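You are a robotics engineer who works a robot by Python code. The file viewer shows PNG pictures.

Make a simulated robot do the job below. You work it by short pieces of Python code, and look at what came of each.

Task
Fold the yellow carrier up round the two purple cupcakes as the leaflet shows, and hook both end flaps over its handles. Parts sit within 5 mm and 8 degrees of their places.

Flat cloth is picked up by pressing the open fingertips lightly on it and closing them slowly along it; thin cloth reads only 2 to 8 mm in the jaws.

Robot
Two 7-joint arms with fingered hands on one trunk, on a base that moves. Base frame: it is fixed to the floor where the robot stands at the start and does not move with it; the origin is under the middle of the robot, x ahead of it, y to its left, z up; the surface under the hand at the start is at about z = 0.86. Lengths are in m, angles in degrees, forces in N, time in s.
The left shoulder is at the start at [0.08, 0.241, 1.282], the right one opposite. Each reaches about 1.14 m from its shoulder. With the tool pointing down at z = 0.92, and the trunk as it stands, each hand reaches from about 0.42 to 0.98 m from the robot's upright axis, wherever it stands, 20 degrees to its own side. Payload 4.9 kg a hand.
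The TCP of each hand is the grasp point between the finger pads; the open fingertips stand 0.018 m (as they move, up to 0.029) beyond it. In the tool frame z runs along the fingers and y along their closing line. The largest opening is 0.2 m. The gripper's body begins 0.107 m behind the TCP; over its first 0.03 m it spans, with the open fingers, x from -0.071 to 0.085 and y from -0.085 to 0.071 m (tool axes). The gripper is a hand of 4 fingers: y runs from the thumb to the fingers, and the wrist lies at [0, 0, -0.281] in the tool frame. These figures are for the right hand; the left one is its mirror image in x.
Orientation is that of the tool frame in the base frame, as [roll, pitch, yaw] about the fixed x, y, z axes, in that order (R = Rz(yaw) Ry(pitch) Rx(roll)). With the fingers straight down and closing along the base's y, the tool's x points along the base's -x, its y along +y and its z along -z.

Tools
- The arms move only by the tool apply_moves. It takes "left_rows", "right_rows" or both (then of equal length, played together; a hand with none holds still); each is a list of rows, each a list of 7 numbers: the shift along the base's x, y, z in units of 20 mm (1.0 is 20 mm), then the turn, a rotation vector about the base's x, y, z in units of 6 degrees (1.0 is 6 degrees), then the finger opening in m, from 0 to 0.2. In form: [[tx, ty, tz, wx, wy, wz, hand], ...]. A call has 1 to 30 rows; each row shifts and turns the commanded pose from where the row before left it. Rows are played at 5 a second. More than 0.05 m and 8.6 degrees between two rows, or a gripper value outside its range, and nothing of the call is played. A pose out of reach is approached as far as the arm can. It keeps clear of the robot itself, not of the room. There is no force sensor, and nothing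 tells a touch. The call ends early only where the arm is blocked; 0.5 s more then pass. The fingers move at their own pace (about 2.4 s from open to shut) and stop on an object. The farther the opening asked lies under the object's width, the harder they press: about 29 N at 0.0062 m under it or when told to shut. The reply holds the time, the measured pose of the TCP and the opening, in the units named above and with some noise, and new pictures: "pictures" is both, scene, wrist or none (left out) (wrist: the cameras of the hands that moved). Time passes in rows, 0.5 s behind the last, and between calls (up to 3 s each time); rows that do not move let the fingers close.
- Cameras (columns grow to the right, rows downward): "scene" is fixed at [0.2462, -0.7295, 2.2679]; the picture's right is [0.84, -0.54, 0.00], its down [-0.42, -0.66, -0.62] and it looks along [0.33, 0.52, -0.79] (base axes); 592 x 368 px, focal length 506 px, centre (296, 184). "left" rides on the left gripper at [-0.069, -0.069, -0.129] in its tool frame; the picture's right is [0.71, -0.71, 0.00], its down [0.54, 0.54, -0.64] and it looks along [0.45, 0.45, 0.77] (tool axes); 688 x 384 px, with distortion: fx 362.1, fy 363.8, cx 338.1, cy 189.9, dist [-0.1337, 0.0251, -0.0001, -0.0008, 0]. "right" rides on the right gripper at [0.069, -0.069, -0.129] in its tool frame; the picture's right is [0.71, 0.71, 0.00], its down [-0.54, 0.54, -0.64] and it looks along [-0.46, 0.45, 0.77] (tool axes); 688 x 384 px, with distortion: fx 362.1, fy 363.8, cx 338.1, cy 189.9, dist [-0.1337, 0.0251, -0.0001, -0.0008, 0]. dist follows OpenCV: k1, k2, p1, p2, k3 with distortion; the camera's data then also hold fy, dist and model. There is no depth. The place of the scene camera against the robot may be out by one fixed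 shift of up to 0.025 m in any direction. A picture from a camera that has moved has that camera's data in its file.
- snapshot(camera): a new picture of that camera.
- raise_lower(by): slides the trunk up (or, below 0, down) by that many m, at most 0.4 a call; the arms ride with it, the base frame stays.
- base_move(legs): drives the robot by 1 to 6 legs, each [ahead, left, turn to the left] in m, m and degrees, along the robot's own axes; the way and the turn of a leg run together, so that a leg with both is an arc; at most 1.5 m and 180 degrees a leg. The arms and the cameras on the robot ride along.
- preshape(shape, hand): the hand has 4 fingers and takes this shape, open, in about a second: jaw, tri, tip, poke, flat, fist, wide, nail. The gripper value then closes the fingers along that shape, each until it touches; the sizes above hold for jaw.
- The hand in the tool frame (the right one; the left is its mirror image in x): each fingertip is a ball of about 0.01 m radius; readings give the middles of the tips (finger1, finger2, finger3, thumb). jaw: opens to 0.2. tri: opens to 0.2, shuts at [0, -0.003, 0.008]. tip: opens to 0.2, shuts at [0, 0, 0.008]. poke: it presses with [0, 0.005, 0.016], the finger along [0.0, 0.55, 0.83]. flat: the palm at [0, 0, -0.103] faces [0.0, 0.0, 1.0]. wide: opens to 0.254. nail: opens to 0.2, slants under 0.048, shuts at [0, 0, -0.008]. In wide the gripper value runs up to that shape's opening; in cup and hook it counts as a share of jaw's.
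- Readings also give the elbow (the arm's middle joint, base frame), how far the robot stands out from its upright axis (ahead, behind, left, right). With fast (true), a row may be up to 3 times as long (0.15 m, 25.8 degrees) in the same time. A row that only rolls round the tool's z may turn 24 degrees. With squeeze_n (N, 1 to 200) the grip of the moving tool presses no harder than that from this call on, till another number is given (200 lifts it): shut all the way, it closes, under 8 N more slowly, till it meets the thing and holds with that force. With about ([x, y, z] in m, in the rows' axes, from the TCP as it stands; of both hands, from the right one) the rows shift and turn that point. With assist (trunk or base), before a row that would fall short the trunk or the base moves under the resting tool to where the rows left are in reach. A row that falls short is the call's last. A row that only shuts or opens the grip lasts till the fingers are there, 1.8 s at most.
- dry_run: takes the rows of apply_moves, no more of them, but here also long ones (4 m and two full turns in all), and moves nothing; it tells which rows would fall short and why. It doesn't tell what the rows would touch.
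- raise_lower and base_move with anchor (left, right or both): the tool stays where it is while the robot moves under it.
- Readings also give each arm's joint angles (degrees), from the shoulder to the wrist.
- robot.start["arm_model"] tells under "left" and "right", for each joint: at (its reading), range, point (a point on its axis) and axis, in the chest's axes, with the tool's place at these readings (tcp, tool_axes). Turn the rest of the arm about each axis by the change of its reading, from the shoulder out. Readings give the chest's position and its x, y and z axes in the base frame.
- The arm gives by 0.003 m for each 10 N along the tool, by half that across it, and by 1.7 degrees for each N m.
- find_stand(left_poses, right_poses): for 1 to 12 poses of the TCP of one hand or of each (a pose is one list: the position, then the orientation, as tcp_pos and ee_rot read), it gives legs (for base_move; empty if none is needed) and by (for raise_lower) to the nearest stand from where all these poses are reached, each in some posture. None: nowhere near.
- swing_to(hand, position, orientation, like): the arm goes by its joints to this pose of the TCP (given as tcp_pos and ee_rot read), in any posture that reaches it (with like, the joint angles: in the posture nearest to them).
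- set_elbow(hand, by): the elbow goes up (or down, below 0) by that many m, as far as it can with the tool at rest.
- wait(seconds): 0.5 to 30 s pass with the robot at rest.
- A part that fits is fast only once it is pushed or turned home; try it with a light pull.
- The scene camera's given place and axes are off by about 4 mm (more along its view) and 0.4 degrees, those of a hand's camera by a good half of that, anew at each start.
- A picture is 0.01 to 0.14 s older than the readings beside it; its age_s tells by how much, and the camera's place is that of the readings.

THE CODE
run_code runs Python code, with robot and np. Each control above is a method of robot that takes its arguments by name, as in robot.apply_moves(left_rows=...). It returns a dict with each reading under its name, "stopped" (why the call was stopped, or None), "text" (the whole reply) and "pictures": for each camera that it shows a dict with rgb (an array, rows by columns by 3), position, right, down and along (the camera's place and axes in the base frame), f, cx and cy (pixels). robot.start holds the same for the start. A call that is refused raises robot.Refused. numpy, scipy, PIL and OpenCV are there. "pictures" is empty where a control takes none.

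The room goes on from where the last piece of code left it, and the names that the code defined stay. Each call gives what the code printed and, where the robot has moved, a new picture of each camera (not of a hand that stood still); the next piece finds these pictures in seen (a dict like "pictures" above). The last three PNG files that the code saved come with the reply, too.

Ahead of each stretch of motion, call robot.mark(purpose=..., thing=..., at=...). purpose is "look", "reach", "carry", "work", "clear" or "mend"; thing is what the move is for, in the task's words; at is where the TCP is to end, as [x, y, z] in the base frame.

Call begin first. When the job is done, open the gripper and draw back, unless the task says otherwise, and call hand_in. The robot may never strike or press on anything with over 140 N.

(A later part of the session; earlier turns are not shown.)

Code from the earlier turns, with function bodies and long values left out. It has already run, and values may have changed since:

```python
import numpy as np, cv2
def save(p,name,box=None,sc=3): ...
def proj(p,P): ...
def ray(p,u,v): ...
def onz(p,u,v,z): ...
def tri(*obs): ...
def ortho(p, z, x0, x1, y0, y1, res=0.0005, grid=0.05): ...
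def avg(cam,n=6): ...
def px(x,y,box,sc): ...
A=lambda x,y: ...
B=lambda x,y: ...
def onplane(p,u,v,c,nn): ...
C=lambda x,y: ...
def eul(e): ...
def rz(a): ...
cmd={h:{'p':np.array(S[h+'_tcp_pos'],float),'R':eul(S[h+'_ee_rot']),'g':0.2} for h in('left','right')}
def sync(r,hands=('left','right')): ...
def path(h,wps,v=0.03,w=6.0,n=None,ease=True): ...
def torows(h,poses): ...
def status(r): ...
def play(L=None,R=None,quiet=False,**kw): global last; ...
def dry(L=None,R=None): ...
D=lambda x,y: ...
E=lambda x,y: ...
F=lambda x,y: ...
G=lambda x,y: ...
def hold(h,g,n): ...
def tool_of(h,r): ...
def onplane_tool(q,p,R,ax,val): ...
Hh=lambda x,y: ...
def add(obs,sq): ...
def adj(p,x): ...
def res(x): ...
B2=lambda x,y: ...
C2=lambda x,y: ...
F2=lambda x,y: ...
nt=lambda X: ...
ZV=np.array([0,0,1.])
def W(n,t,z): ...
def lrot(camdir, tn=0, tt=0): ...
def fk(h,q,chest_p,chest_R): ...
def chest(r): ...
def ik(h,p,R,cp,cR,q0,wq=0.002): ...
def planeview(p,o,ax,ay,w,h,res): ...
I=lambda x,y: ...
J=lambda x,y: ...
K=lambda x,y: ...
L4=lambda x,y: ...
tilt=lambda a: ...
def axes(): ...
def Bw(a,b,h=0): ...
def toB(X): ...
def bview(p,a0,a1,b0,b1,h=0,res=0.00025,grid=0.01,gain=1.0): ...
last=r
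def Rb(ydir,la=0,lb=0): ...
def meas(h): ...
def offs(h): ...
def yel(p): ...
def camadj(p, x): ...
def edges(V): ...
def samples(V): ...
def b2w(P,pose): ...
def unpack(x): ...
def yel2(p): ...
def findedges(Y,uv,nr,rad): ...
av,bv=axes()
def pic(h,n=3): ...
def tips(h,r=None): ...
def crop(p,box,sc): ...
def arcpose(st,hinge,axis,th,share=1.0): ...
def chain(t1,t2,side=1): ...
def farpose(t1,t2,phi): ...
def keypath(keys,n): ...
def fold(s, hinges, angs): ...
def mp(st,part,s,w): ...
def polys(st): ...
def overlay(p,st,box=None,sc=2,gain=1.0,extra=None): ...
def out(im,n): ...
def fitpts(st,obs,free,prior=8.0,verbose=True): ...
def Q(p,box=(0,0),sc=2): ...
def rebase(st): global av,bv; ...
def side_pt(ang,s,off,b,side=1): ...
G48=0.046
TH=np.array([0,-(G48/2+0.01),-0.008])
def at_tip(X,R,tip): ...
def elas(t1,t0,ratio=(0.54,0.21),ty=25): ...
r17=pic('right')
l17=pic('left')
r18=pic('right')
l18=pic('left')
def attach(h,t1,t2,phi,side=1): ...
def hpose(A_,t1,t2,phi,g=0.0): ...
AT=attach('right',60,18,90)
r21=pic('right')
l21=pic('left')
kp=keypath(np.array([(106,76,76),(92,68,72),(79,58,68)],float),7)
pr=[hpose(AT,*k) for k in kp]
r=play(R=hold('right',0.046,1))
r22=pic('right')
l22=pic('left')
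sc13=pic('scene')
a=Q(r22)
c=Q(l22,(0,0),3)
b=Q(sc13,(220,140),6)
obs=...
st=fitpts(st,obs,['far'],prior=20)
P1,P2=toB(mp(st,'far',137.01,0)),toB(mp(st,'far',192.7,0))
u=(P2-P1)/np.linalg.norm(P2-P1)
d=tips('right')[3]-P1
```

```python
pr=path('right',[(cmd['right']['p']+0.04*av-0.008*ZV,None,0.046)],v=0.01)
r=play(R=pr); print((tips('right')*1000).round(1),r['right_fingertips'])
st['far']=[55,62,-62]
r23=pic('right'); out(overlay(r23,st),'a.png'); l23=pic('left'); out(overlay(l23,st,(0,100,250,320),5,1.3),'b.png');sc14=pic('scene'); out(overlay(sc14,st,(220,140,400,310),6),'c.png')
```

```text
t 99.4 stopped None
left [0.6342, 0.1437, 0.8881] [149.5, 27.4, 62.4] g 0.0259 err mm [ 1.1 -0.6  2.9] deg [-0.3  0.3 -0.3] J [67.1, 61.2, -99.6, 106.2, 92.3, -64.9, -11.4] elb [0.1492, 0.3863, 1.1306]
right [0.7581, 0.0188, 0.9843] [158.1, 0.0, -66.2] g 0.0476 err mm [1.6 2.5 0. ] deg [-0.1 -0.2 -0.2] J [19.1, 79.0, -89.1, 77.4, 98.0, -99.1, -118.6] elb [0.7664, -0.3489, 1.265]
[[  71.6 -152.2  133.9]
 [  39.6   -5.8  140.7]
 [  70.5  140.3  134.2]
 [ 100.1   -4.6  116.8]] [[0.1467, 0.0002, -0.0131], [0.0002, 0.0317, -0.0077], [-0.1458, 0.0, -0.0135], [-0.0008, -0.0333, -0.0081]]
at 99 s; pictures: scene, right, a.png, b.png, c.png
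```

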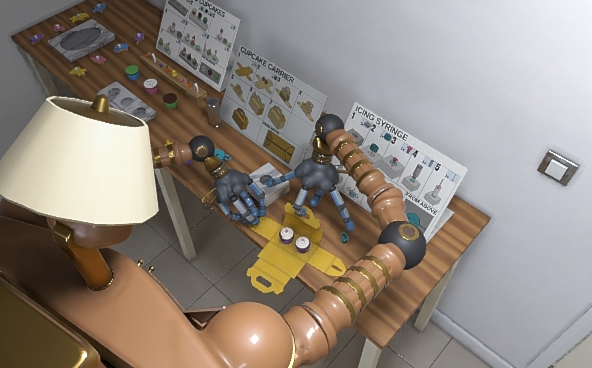

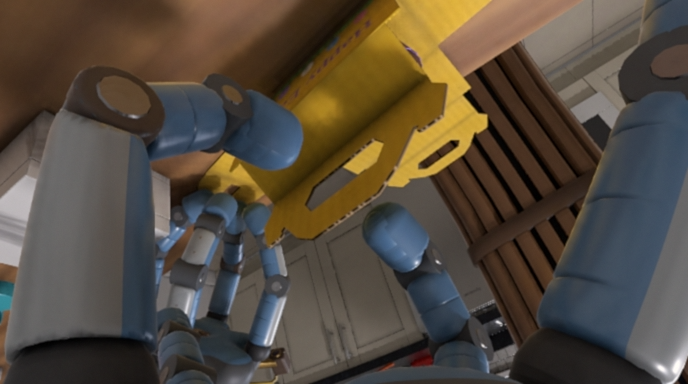

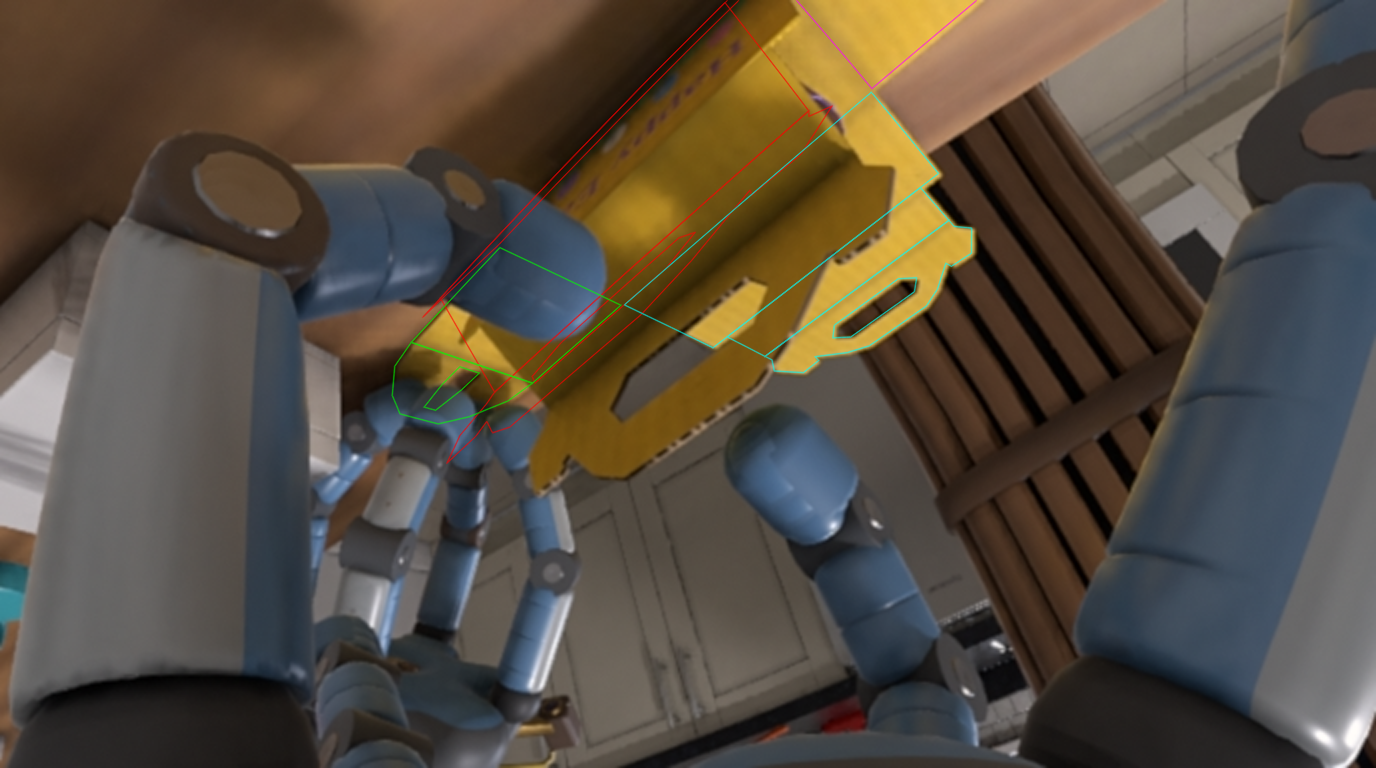

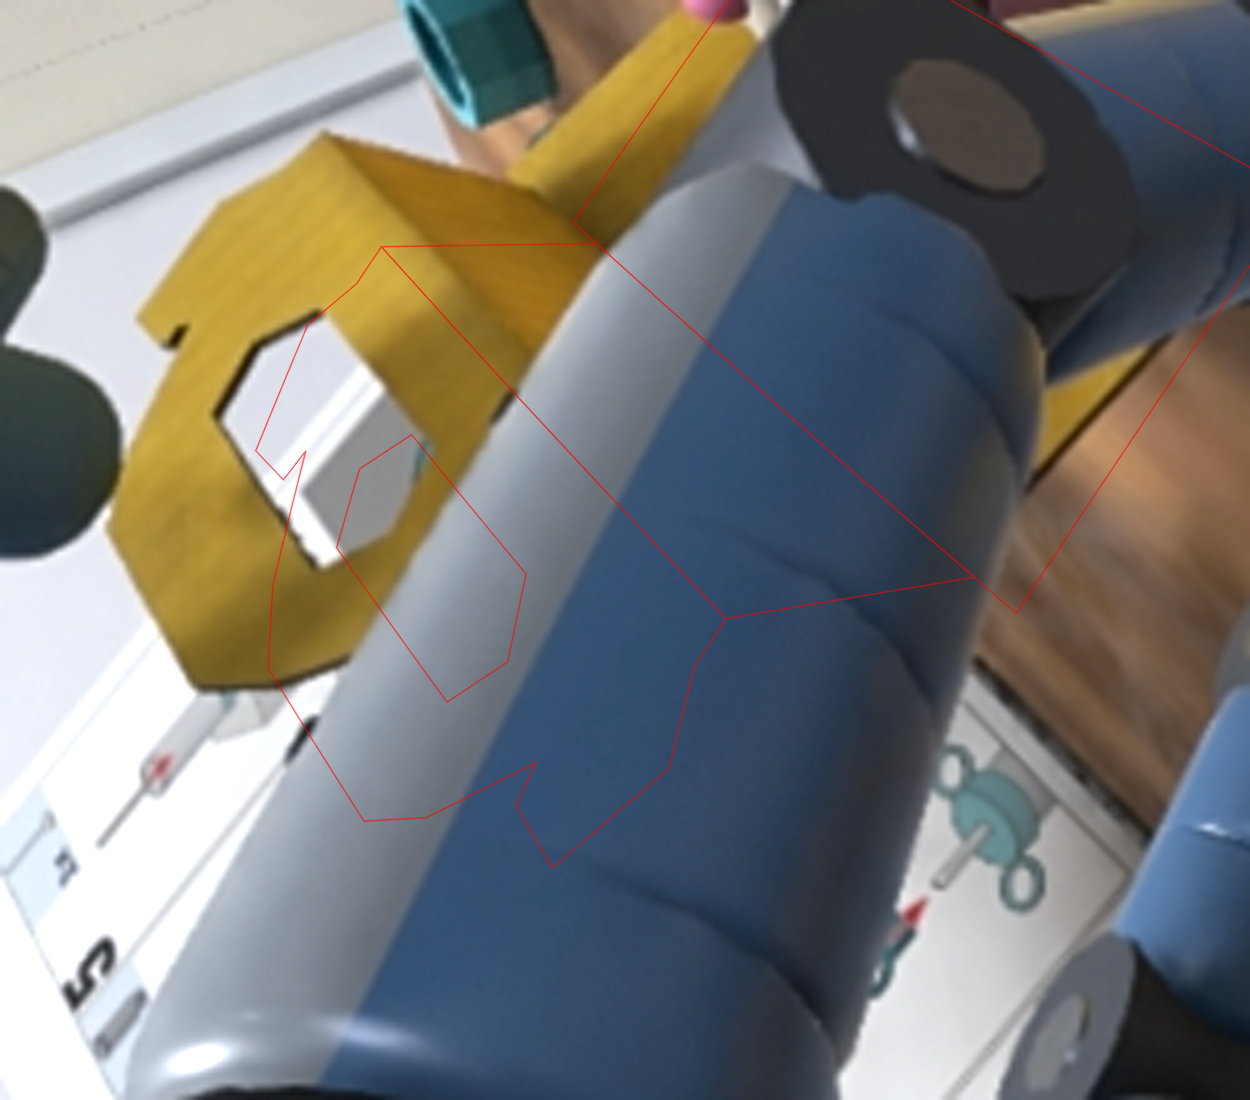

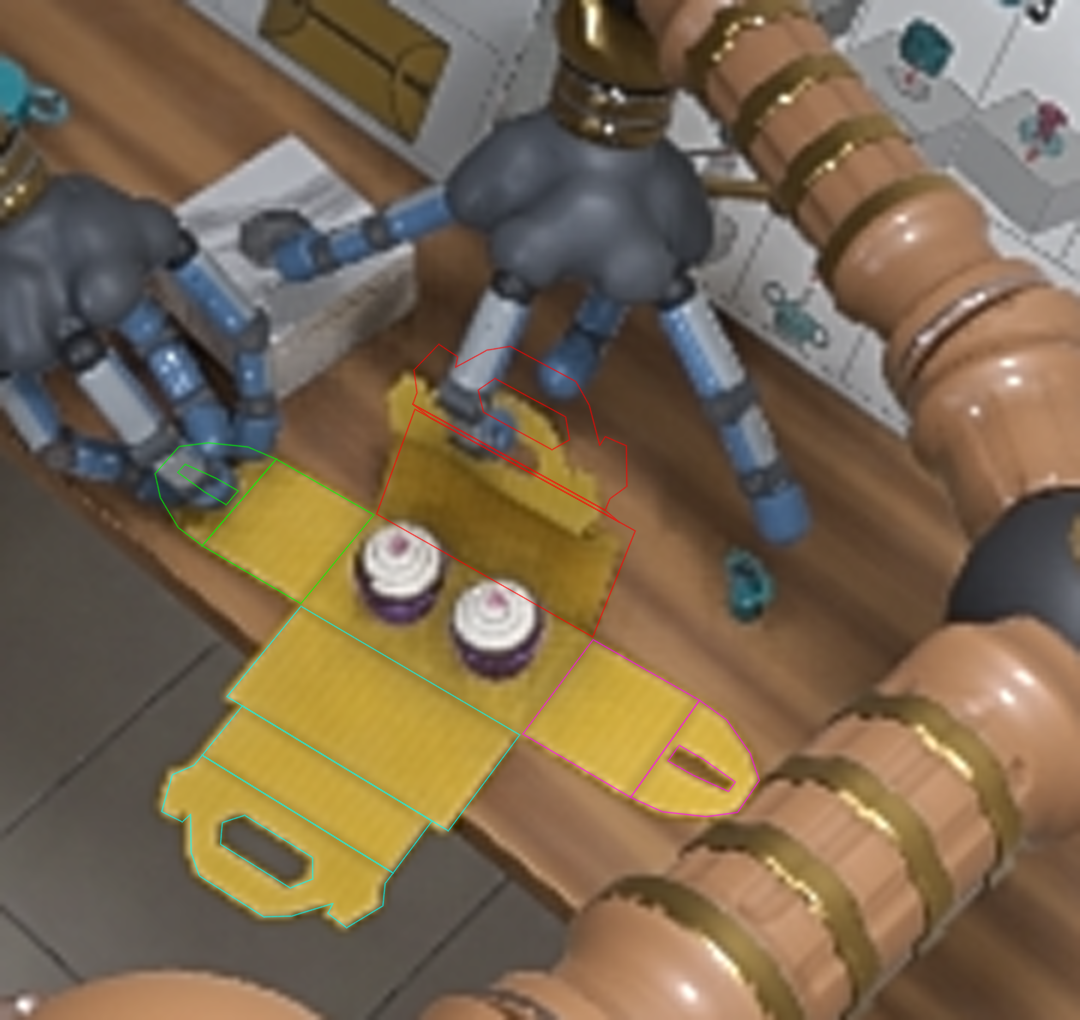

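```python
st['far']=[67.7,67.6,-66.2]
F2=np.array([0,G48/2+0.01,-0.008]); bN=-0.011
R28=Rb(180,-27,0)
robot.mark(purpose='reach',thing='near side of the carrier',at=[float(x) for x in at_tip(Bw(-0.181,bN,-0.016),R28,F2)])
wp=[(Bw(0.072,-0.012,0.168),Rb(180,16),G48),(Bw(0.0,-0.025,0.18),Rb(180,4),G48),(Bw(-0.12,-0.025,0.12),Rb(180,-15),G48),(at_tip(Bw(-0.21,bN,0.02),R28,F2),R28,G48),(at_tip(Bw(-0.21,bN,-0.016),R28,F2),R28,G48)]
pr=path('right',wp,v=0.028)
q=last['right_joint angles']
for x in pr[::2]+pr[-1:]:
    q,e,a_,pts=ik('right',x[0],x[1],*chest(last),q); print((toB(x[0])*1000).round(),(toB(x[0]+x[1].apply(TH))*1000).round(),q.round(),round(e,4))
dry(R=pr)
print('cherries',[toB(tri((r18,)+px(*u_,(0,0),2),(l18,)+px(*v_,(0,0),3))[0]).round(4) for u_,v_ in[((856,270),(315,221))]], toB(tri((r17,)+px(648,467,(0,0),2),(l17,)+px(429,293,(0,0),3))[0]).round(4), toB(tri((r17,)+px(778,376,(0,0),2),(l17,)+px(312,220,(0,0),3))[0]).round(4))
```

```text
[ 68.  -9. 133.] [101.  -9. 129.] [  19.   80.  -89.   77.   98.  -99. -119.] 0.0
[ 68. -13. 171.] [102. -13. 171.] [  22.   83.  -87.   85.   95.  -98. -114.] 0.0
[  6. -24. 180.] [ 39. -24. 185.] [  29.   83.  -88.  106.   89.  -95. -101.] 0.0
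[-49. -28. 168.] [-17. -28. 178.] [ 32.  82. -91. 121.  80. -93. -90.] 0.0
[-100.  -27.  136.] [-70. -27. 151.] [ 32.  80. -97. 132.  67. -94. -78.] 0.0
[-140.  -21.  100.] [-112.  -21.  117.] [  29.   77. -105.  138.   54.  -97.  -68.] 0.0
[-173.  -12.   50.] [-146.  -12.   70.] [  24.   73. -115.  140.   39. -100.  -59.] 0.0
[-177.  -11.    1.] [-151.  -11.   23.] [  23.   71. -122.  137.   31.  -99.  -57.] 0.0
[-177.  -11.   -8.] [-151.  -11.   14.] [  23.   70. -123.  136.   30.  -98.  -57.] 0.0
every row is in reach
right fingertips at the last pose, as now bent (base frame): [[0.592, -0.219, 0.866], [0.509, -0.095, 0.847], [0.475, 0.049, 0.866], [0.562, -0.072, 0.876]]
cherries [array([ 0.0003, -0.033 ,  0.0497])] [-0.0003  0.0281  0.0502] [-0.0002 -0.0324  0.0506]
at 99 s; pictures: scene
```

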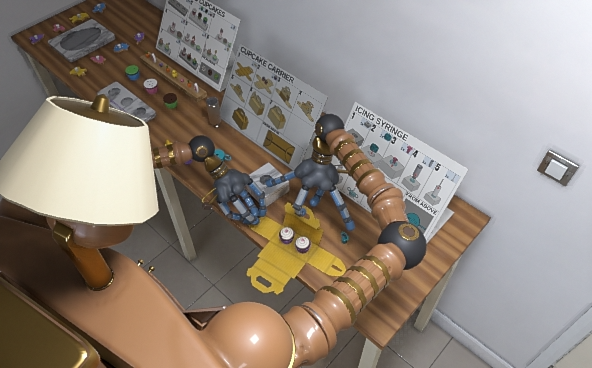

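```python
def circ(a,b,h,r_,n=28): return [Bw(a+r_*np.cos(t),b+r_*np.sin(t),h) for t in np.linspace(0,2*np.pi,n,endpoint=False)]
def dots(p,pts,box,sc,gain=1.2,col=(0,255,0)):
    im=np.clip(crop(p,box,sc)*gain,0,255).astype(np.uint8)
    for X in pts:
        uv=(proj(p,X)-box[:2]+0.5)*sc-0.5; cv2.circle(im,(int(uv[0]),int(uv[1])),2,col,-1)
    return im
ex=sum([circ(0,b_,0.026,0.025)+circ(0,b_,0,0.019) for b_ in(0.031,-0.031)],[])
out(dots(r17,ex,(280,110,440,250),7),'a.png'); out(dots(l18,ex,(90,10,260,120),7),'b.png'); out(dots(sc14,ex,(270,218,320,262),20),'c.png')
```

```text
at 99 s; pictures: a.png, b.png, c.png
```

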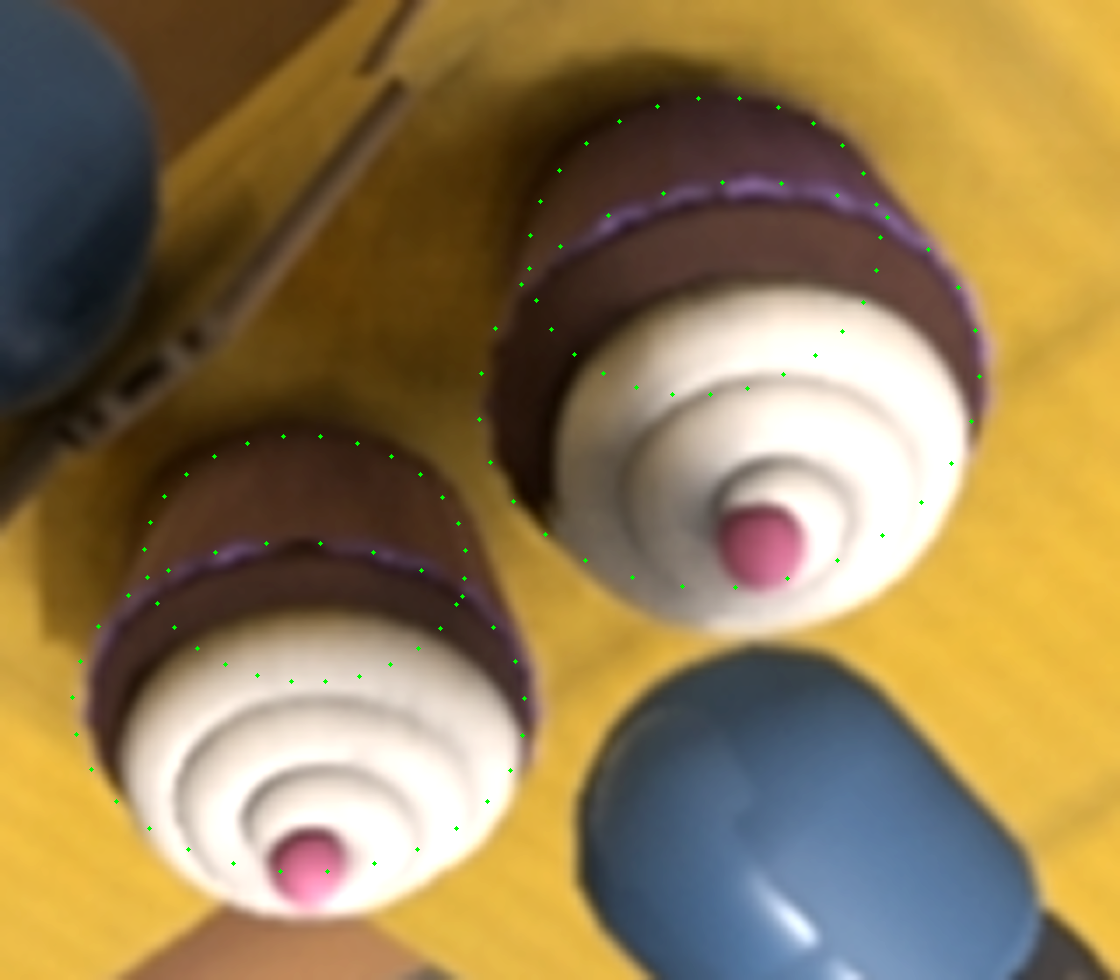

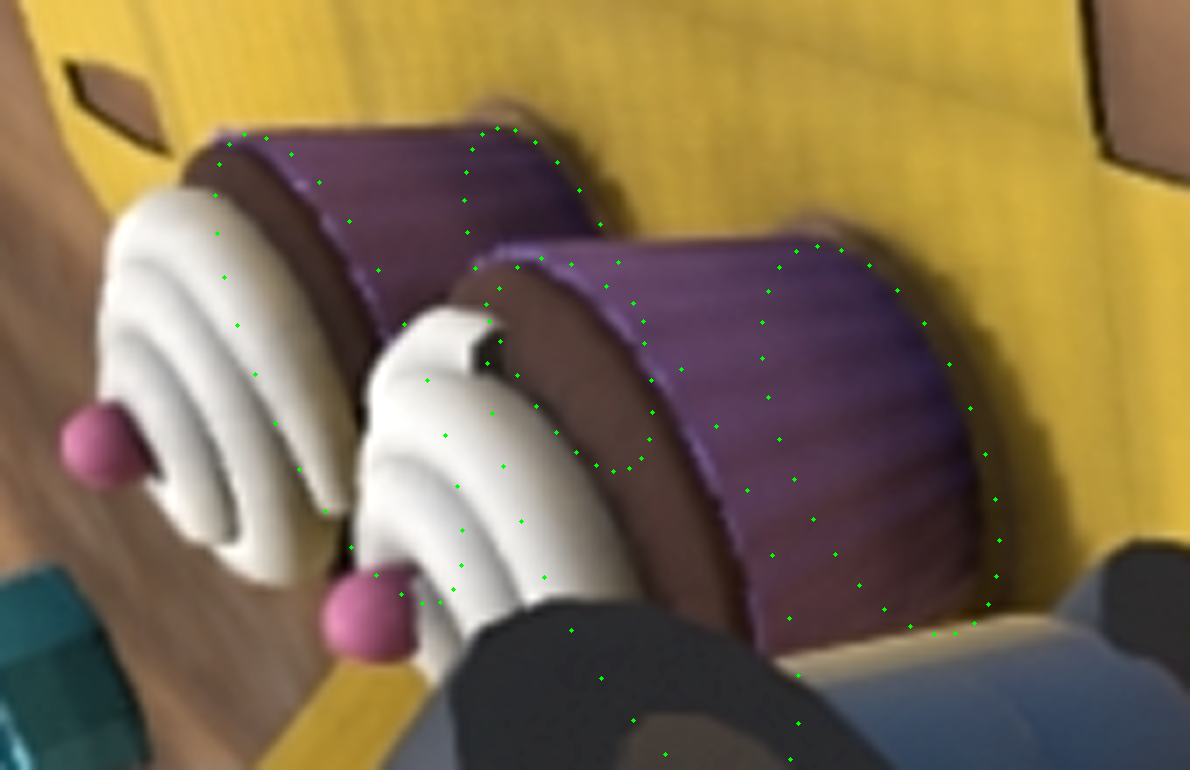

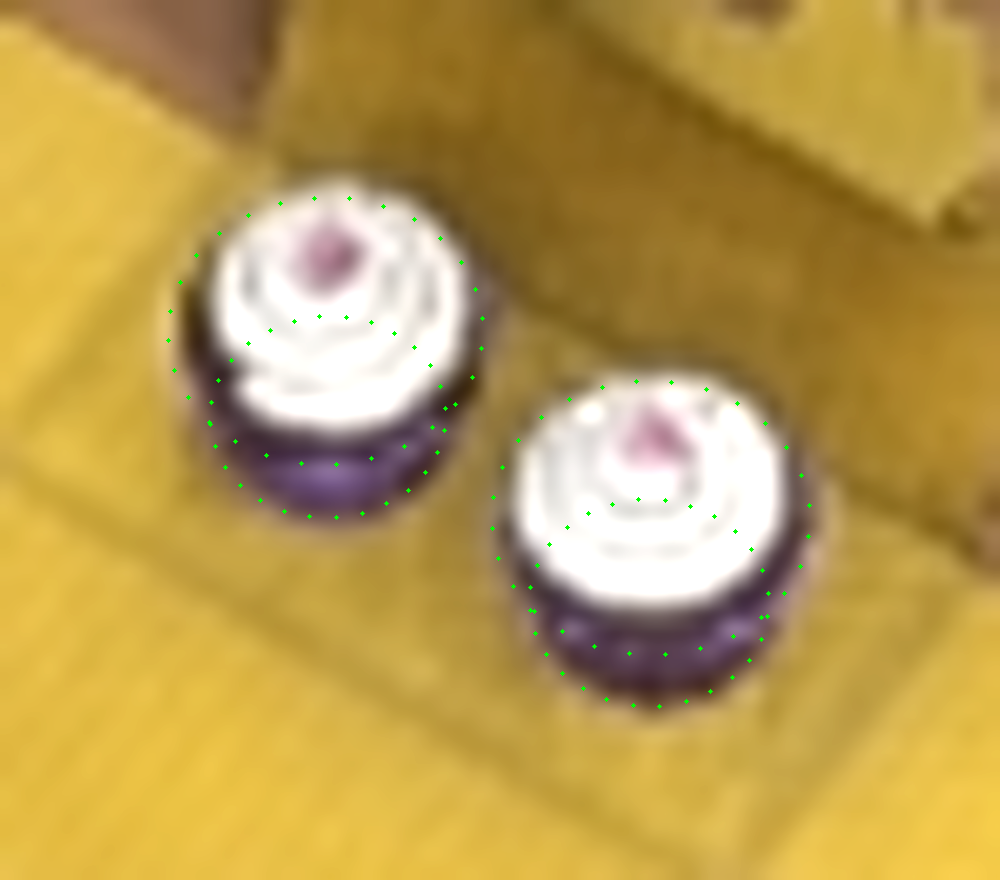

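```python
wp2=wp+[(at_tip(Bw(-0.195,bN,-0.0165),R28,F2),R28,G48),(at_tip(Bw(-0.180,bN,-0.0155),R28,F2),R28,G48)]
pr=path('right',wp,v=0.028)
for a_,h_ in[(-0.202,-0.0165),(-0.19,-0.0165),(-0.181,-0.0155)]: pr.append((at_tip(Bw(a_,bN,h_),R28,F2),R28,G48))
r=play(R=pr); print((tips('right')*1000).round(1),r['right_fingertips'])
r24=pic('right'); out(overlay(r24,st),'a.png'); sc15=pic('scene'); out(overlay(sc15,st,(220,140,400,330),6),'c.png')
```

```text
t 103.7 stopped None
left [0.6343, 0.1437, 0.8882] [149.5, 27.4, 62.4] g 0.0259 err mm [ 1.2 -0.6  3. ] deg [-0.3  0.3 -0.3] J [67.0, 61.4, -99.4, 106.2, 92.5, -65.0, -11.3] elb [0.1489, 0.3864, 1.1286]
right [0.5658, -0.0708, 0.8544] [-152.7, -0.1, -66.5] g 0.0476 err mm [ 1.8  0.9 -0.6] deg [ 0.  -0.3 -0. ] J [21.8, 75.2, -123.2, 133.9, 32.8, -93.4, -56.0] elb [0.7607, -0.3745, 1.2121]
[[-152.2 -157.6    3.6]
 [-179.3  -11.2  -15.7]
 [-152.   134.9    3.5]
 [-120.   -10.1   14.3]] [[0.1467, 0.0002, -0.0131], [0.0003, 0.0331, -0.0087], [-0.1458, 0.0, -0.0135], [-0.0008, -0.0333, -0.0081]]
at 104 s; pictures: scene, right, a.png, c.png
```

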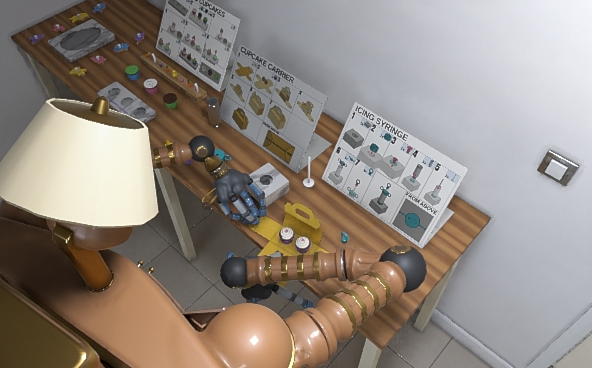

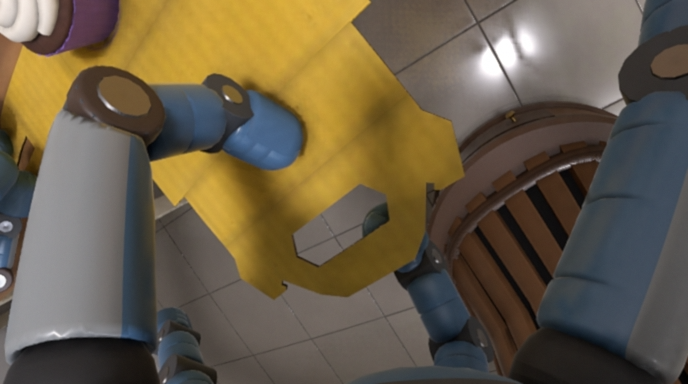

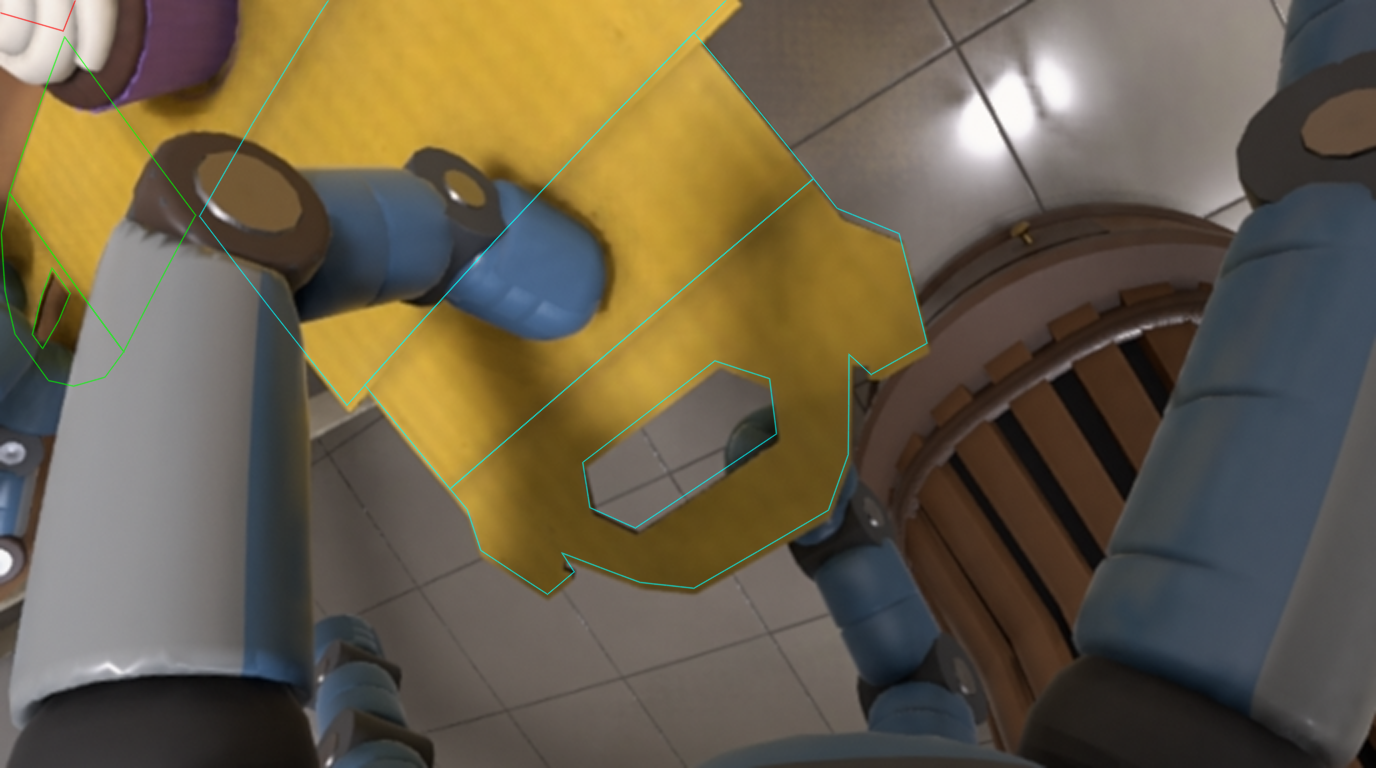

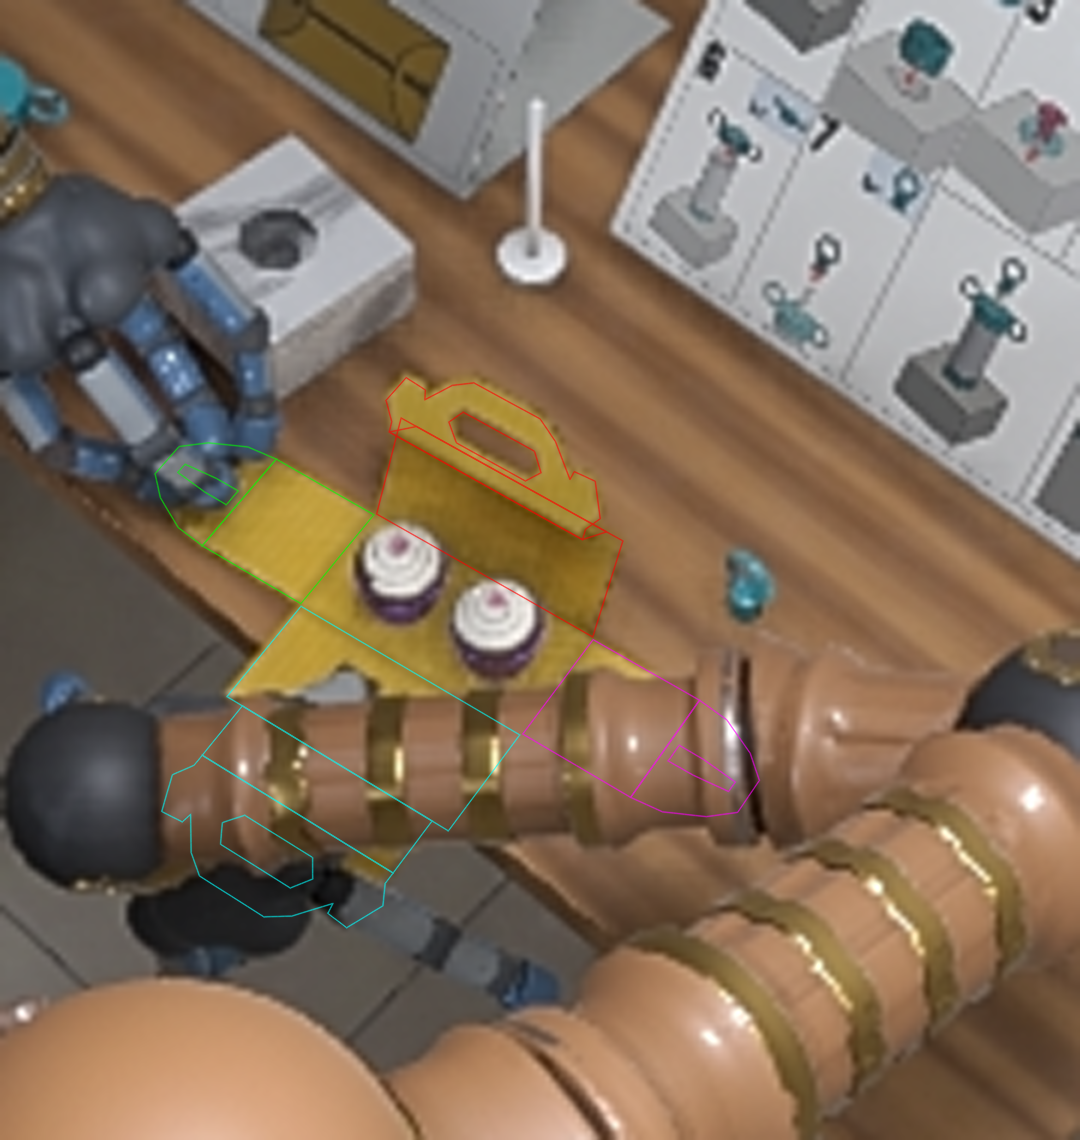

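```python
robot.mark(purpose='work',thing='fold up the near side of the carrier',at=[float(x) for x in Bw(-0.05,bN,0.125)])
pr=[]
for t1 in np.r_[0.5,np.arange(3,58,4.0),58,60]:
    an=elas(t1,0,(0.52,0.27),33); R_=Rb(180,-27*np.clip((60-t1)/55,0,1)); X=side_pt(an,181-1.5*t1/60,-11,bN,-1)
    pr.append((at_tip(X,R_,F2),R_,G48))
r=play(R=pr); print((tips('right')*1000).round(1),r['right_fingertips'])
st['near']=an
r25=pic('right'); out(overlay(r25,st),'a.png'); l25=pic('left'); out(overlay(l25,st,(0,0,450,384),3,1.3),'b.png'); sc16=pic('scene'); out(overlay(sc16,st,(220,140,400,330),6),'c.png')
```

```text
t 107.6 stopped None
left [0.6341, 0.1438, 0.8881] [149.5, 27.4, 62.4] g 0.0255 err mm [ 1.  -0.5  2.9] deg [-0.3  0.3 -0.3] J [67.1, 61.1, -99.6, 106.0, 92.3, -64.9, -11.6] elb [0.1507, 0.386, 1.1311]
right [0.6482, -0.0341, 0.9868] [-179.9, 0.1, -66.7] g 0.0473 err mm [ 1.2  1.5 -0.3] deg [ 0.1 -0.1 -0.2] J [29.6, 83.6, -96.8, 118.1, 80.8, -86.9, -88.6] elb [0.7796, -0.4309, 1.3002]
[[ -56.5 -156.9  137. ]
 [ -87.6  -10.3  131.4]
 [ -55.2  135.6  138. ]
 [ -22.4   -9.5  132.4]] [[0.1467, 0.0002, -0.0131], [0.0003, 0.0319, -0.0073], [-0.1458, 0.0, -0.0135], [-0.0008, -0.0333, -0.0081]]
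at 108 s; pictures: scene, right, a.png, b.png, c.png
```

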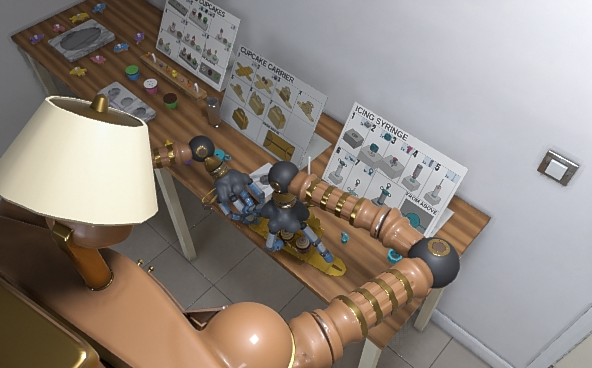

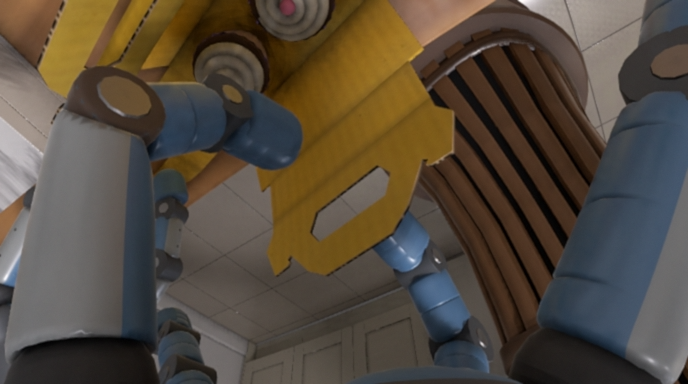

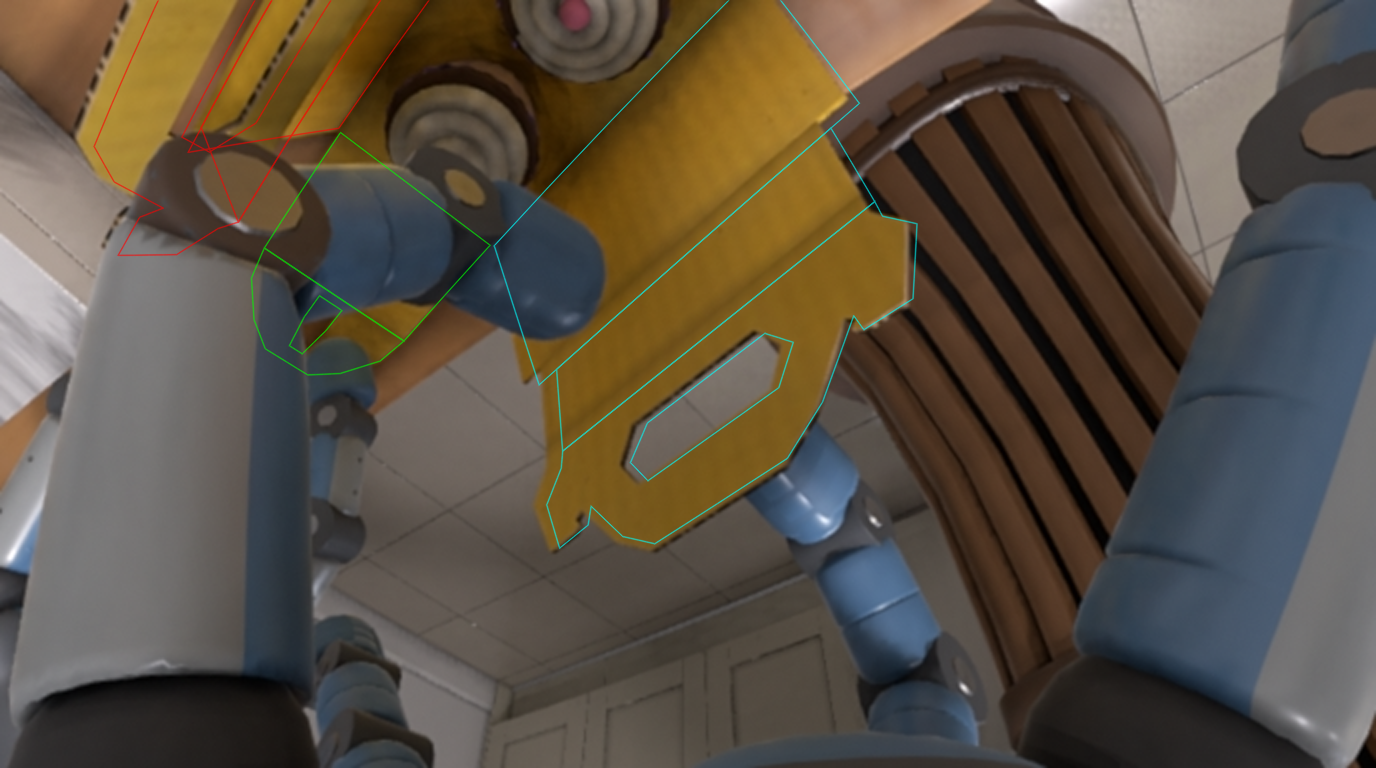

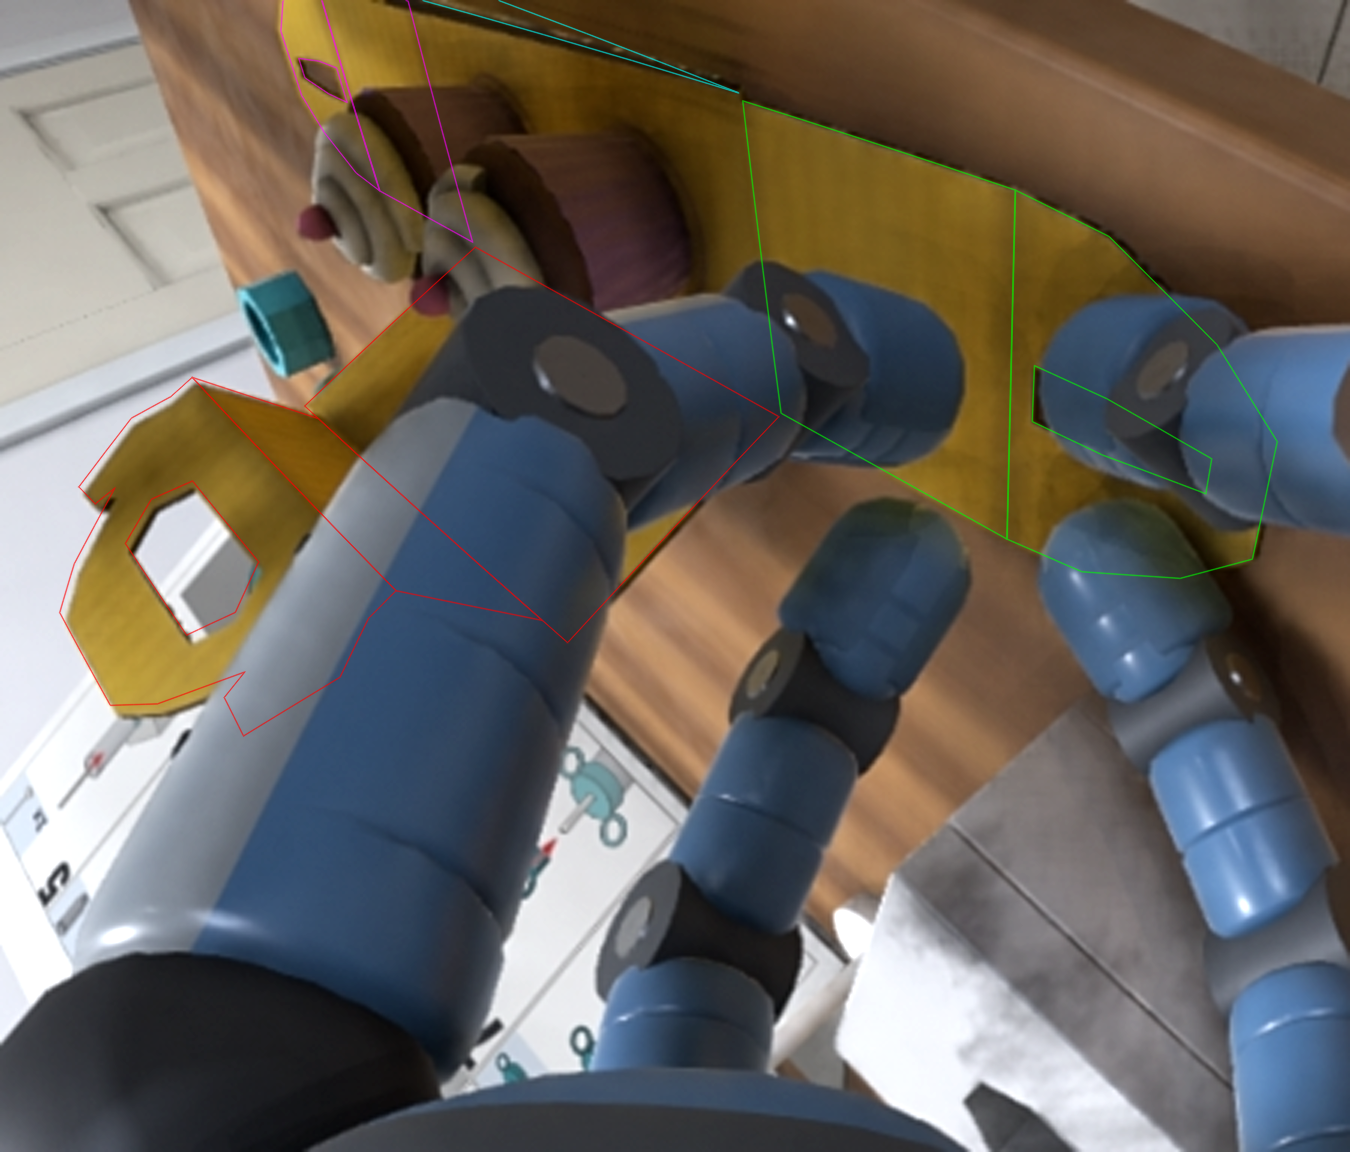

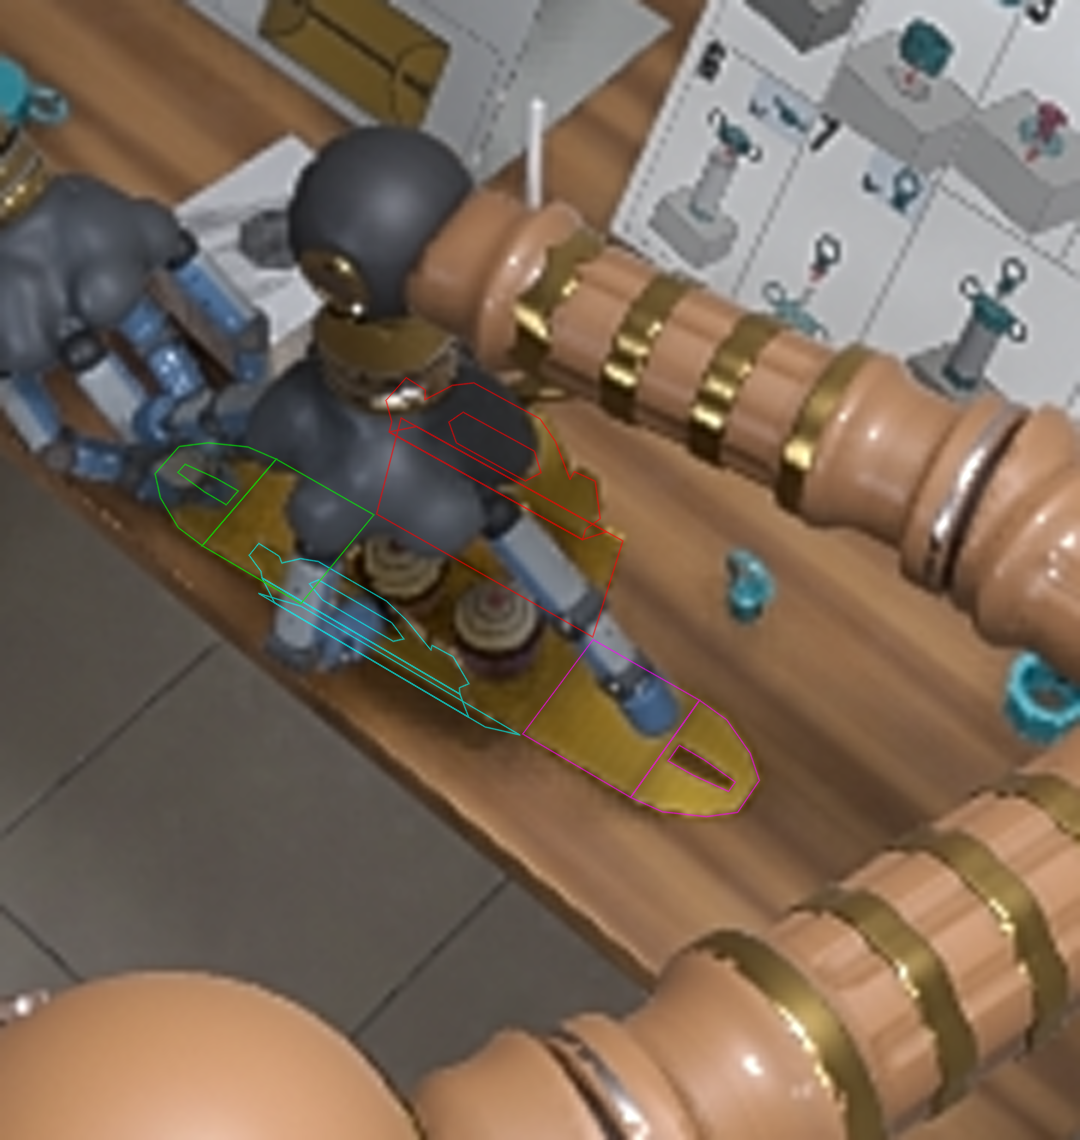

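```python
r=play(R=hold('right',0.0,1),squeeze_n=20); print((tips('right')*1000).round(1),r['right_fingertips'])
st['near']=[63,16,10]
r26=pic('right'); out(overlay(r26,st),'a.png')
```

```text
t 110.5 stopped None
left [0.6343, 0.1438, 0.8883] [149.5, 27.4, 62.4] g 0.0255 err mm [ 1.2 -0.5  3.1] deg [-0.3  0.3 -0.3] J [67.1, 61.1, -99.6, 106.0, 92.3, -64.8, -11.6] elb [0.1507, 0.386, 1.1311]
right [0.6495, -0.0351, 0.9873] [-179.9, 0.1, -66.7] g 0.0112 err mm [2.5 0.5 0.2] deg [ 0.1 -0.1 -0.2] J [29.6, 83.6, -96.8, 118.2, 80.9, -86.9, -88.6] elb [0.781, -0.4291, 1.3025]
[[ -55.4 -135.9  123.3]
 [ -73.3  -11.6  137.8]
 [ -54.7  115.6  123.1]
 [ -57.   -11.5  138.1]] [[0.1243, 0.0, 0.0012], [0.0001, 0.0184, -0.0131], [-0.1272, 0.0003, 0.0018], [-0.0001, 0.0021, -0.0134]]
at 111 s; pictures: scene, right, a.png
```

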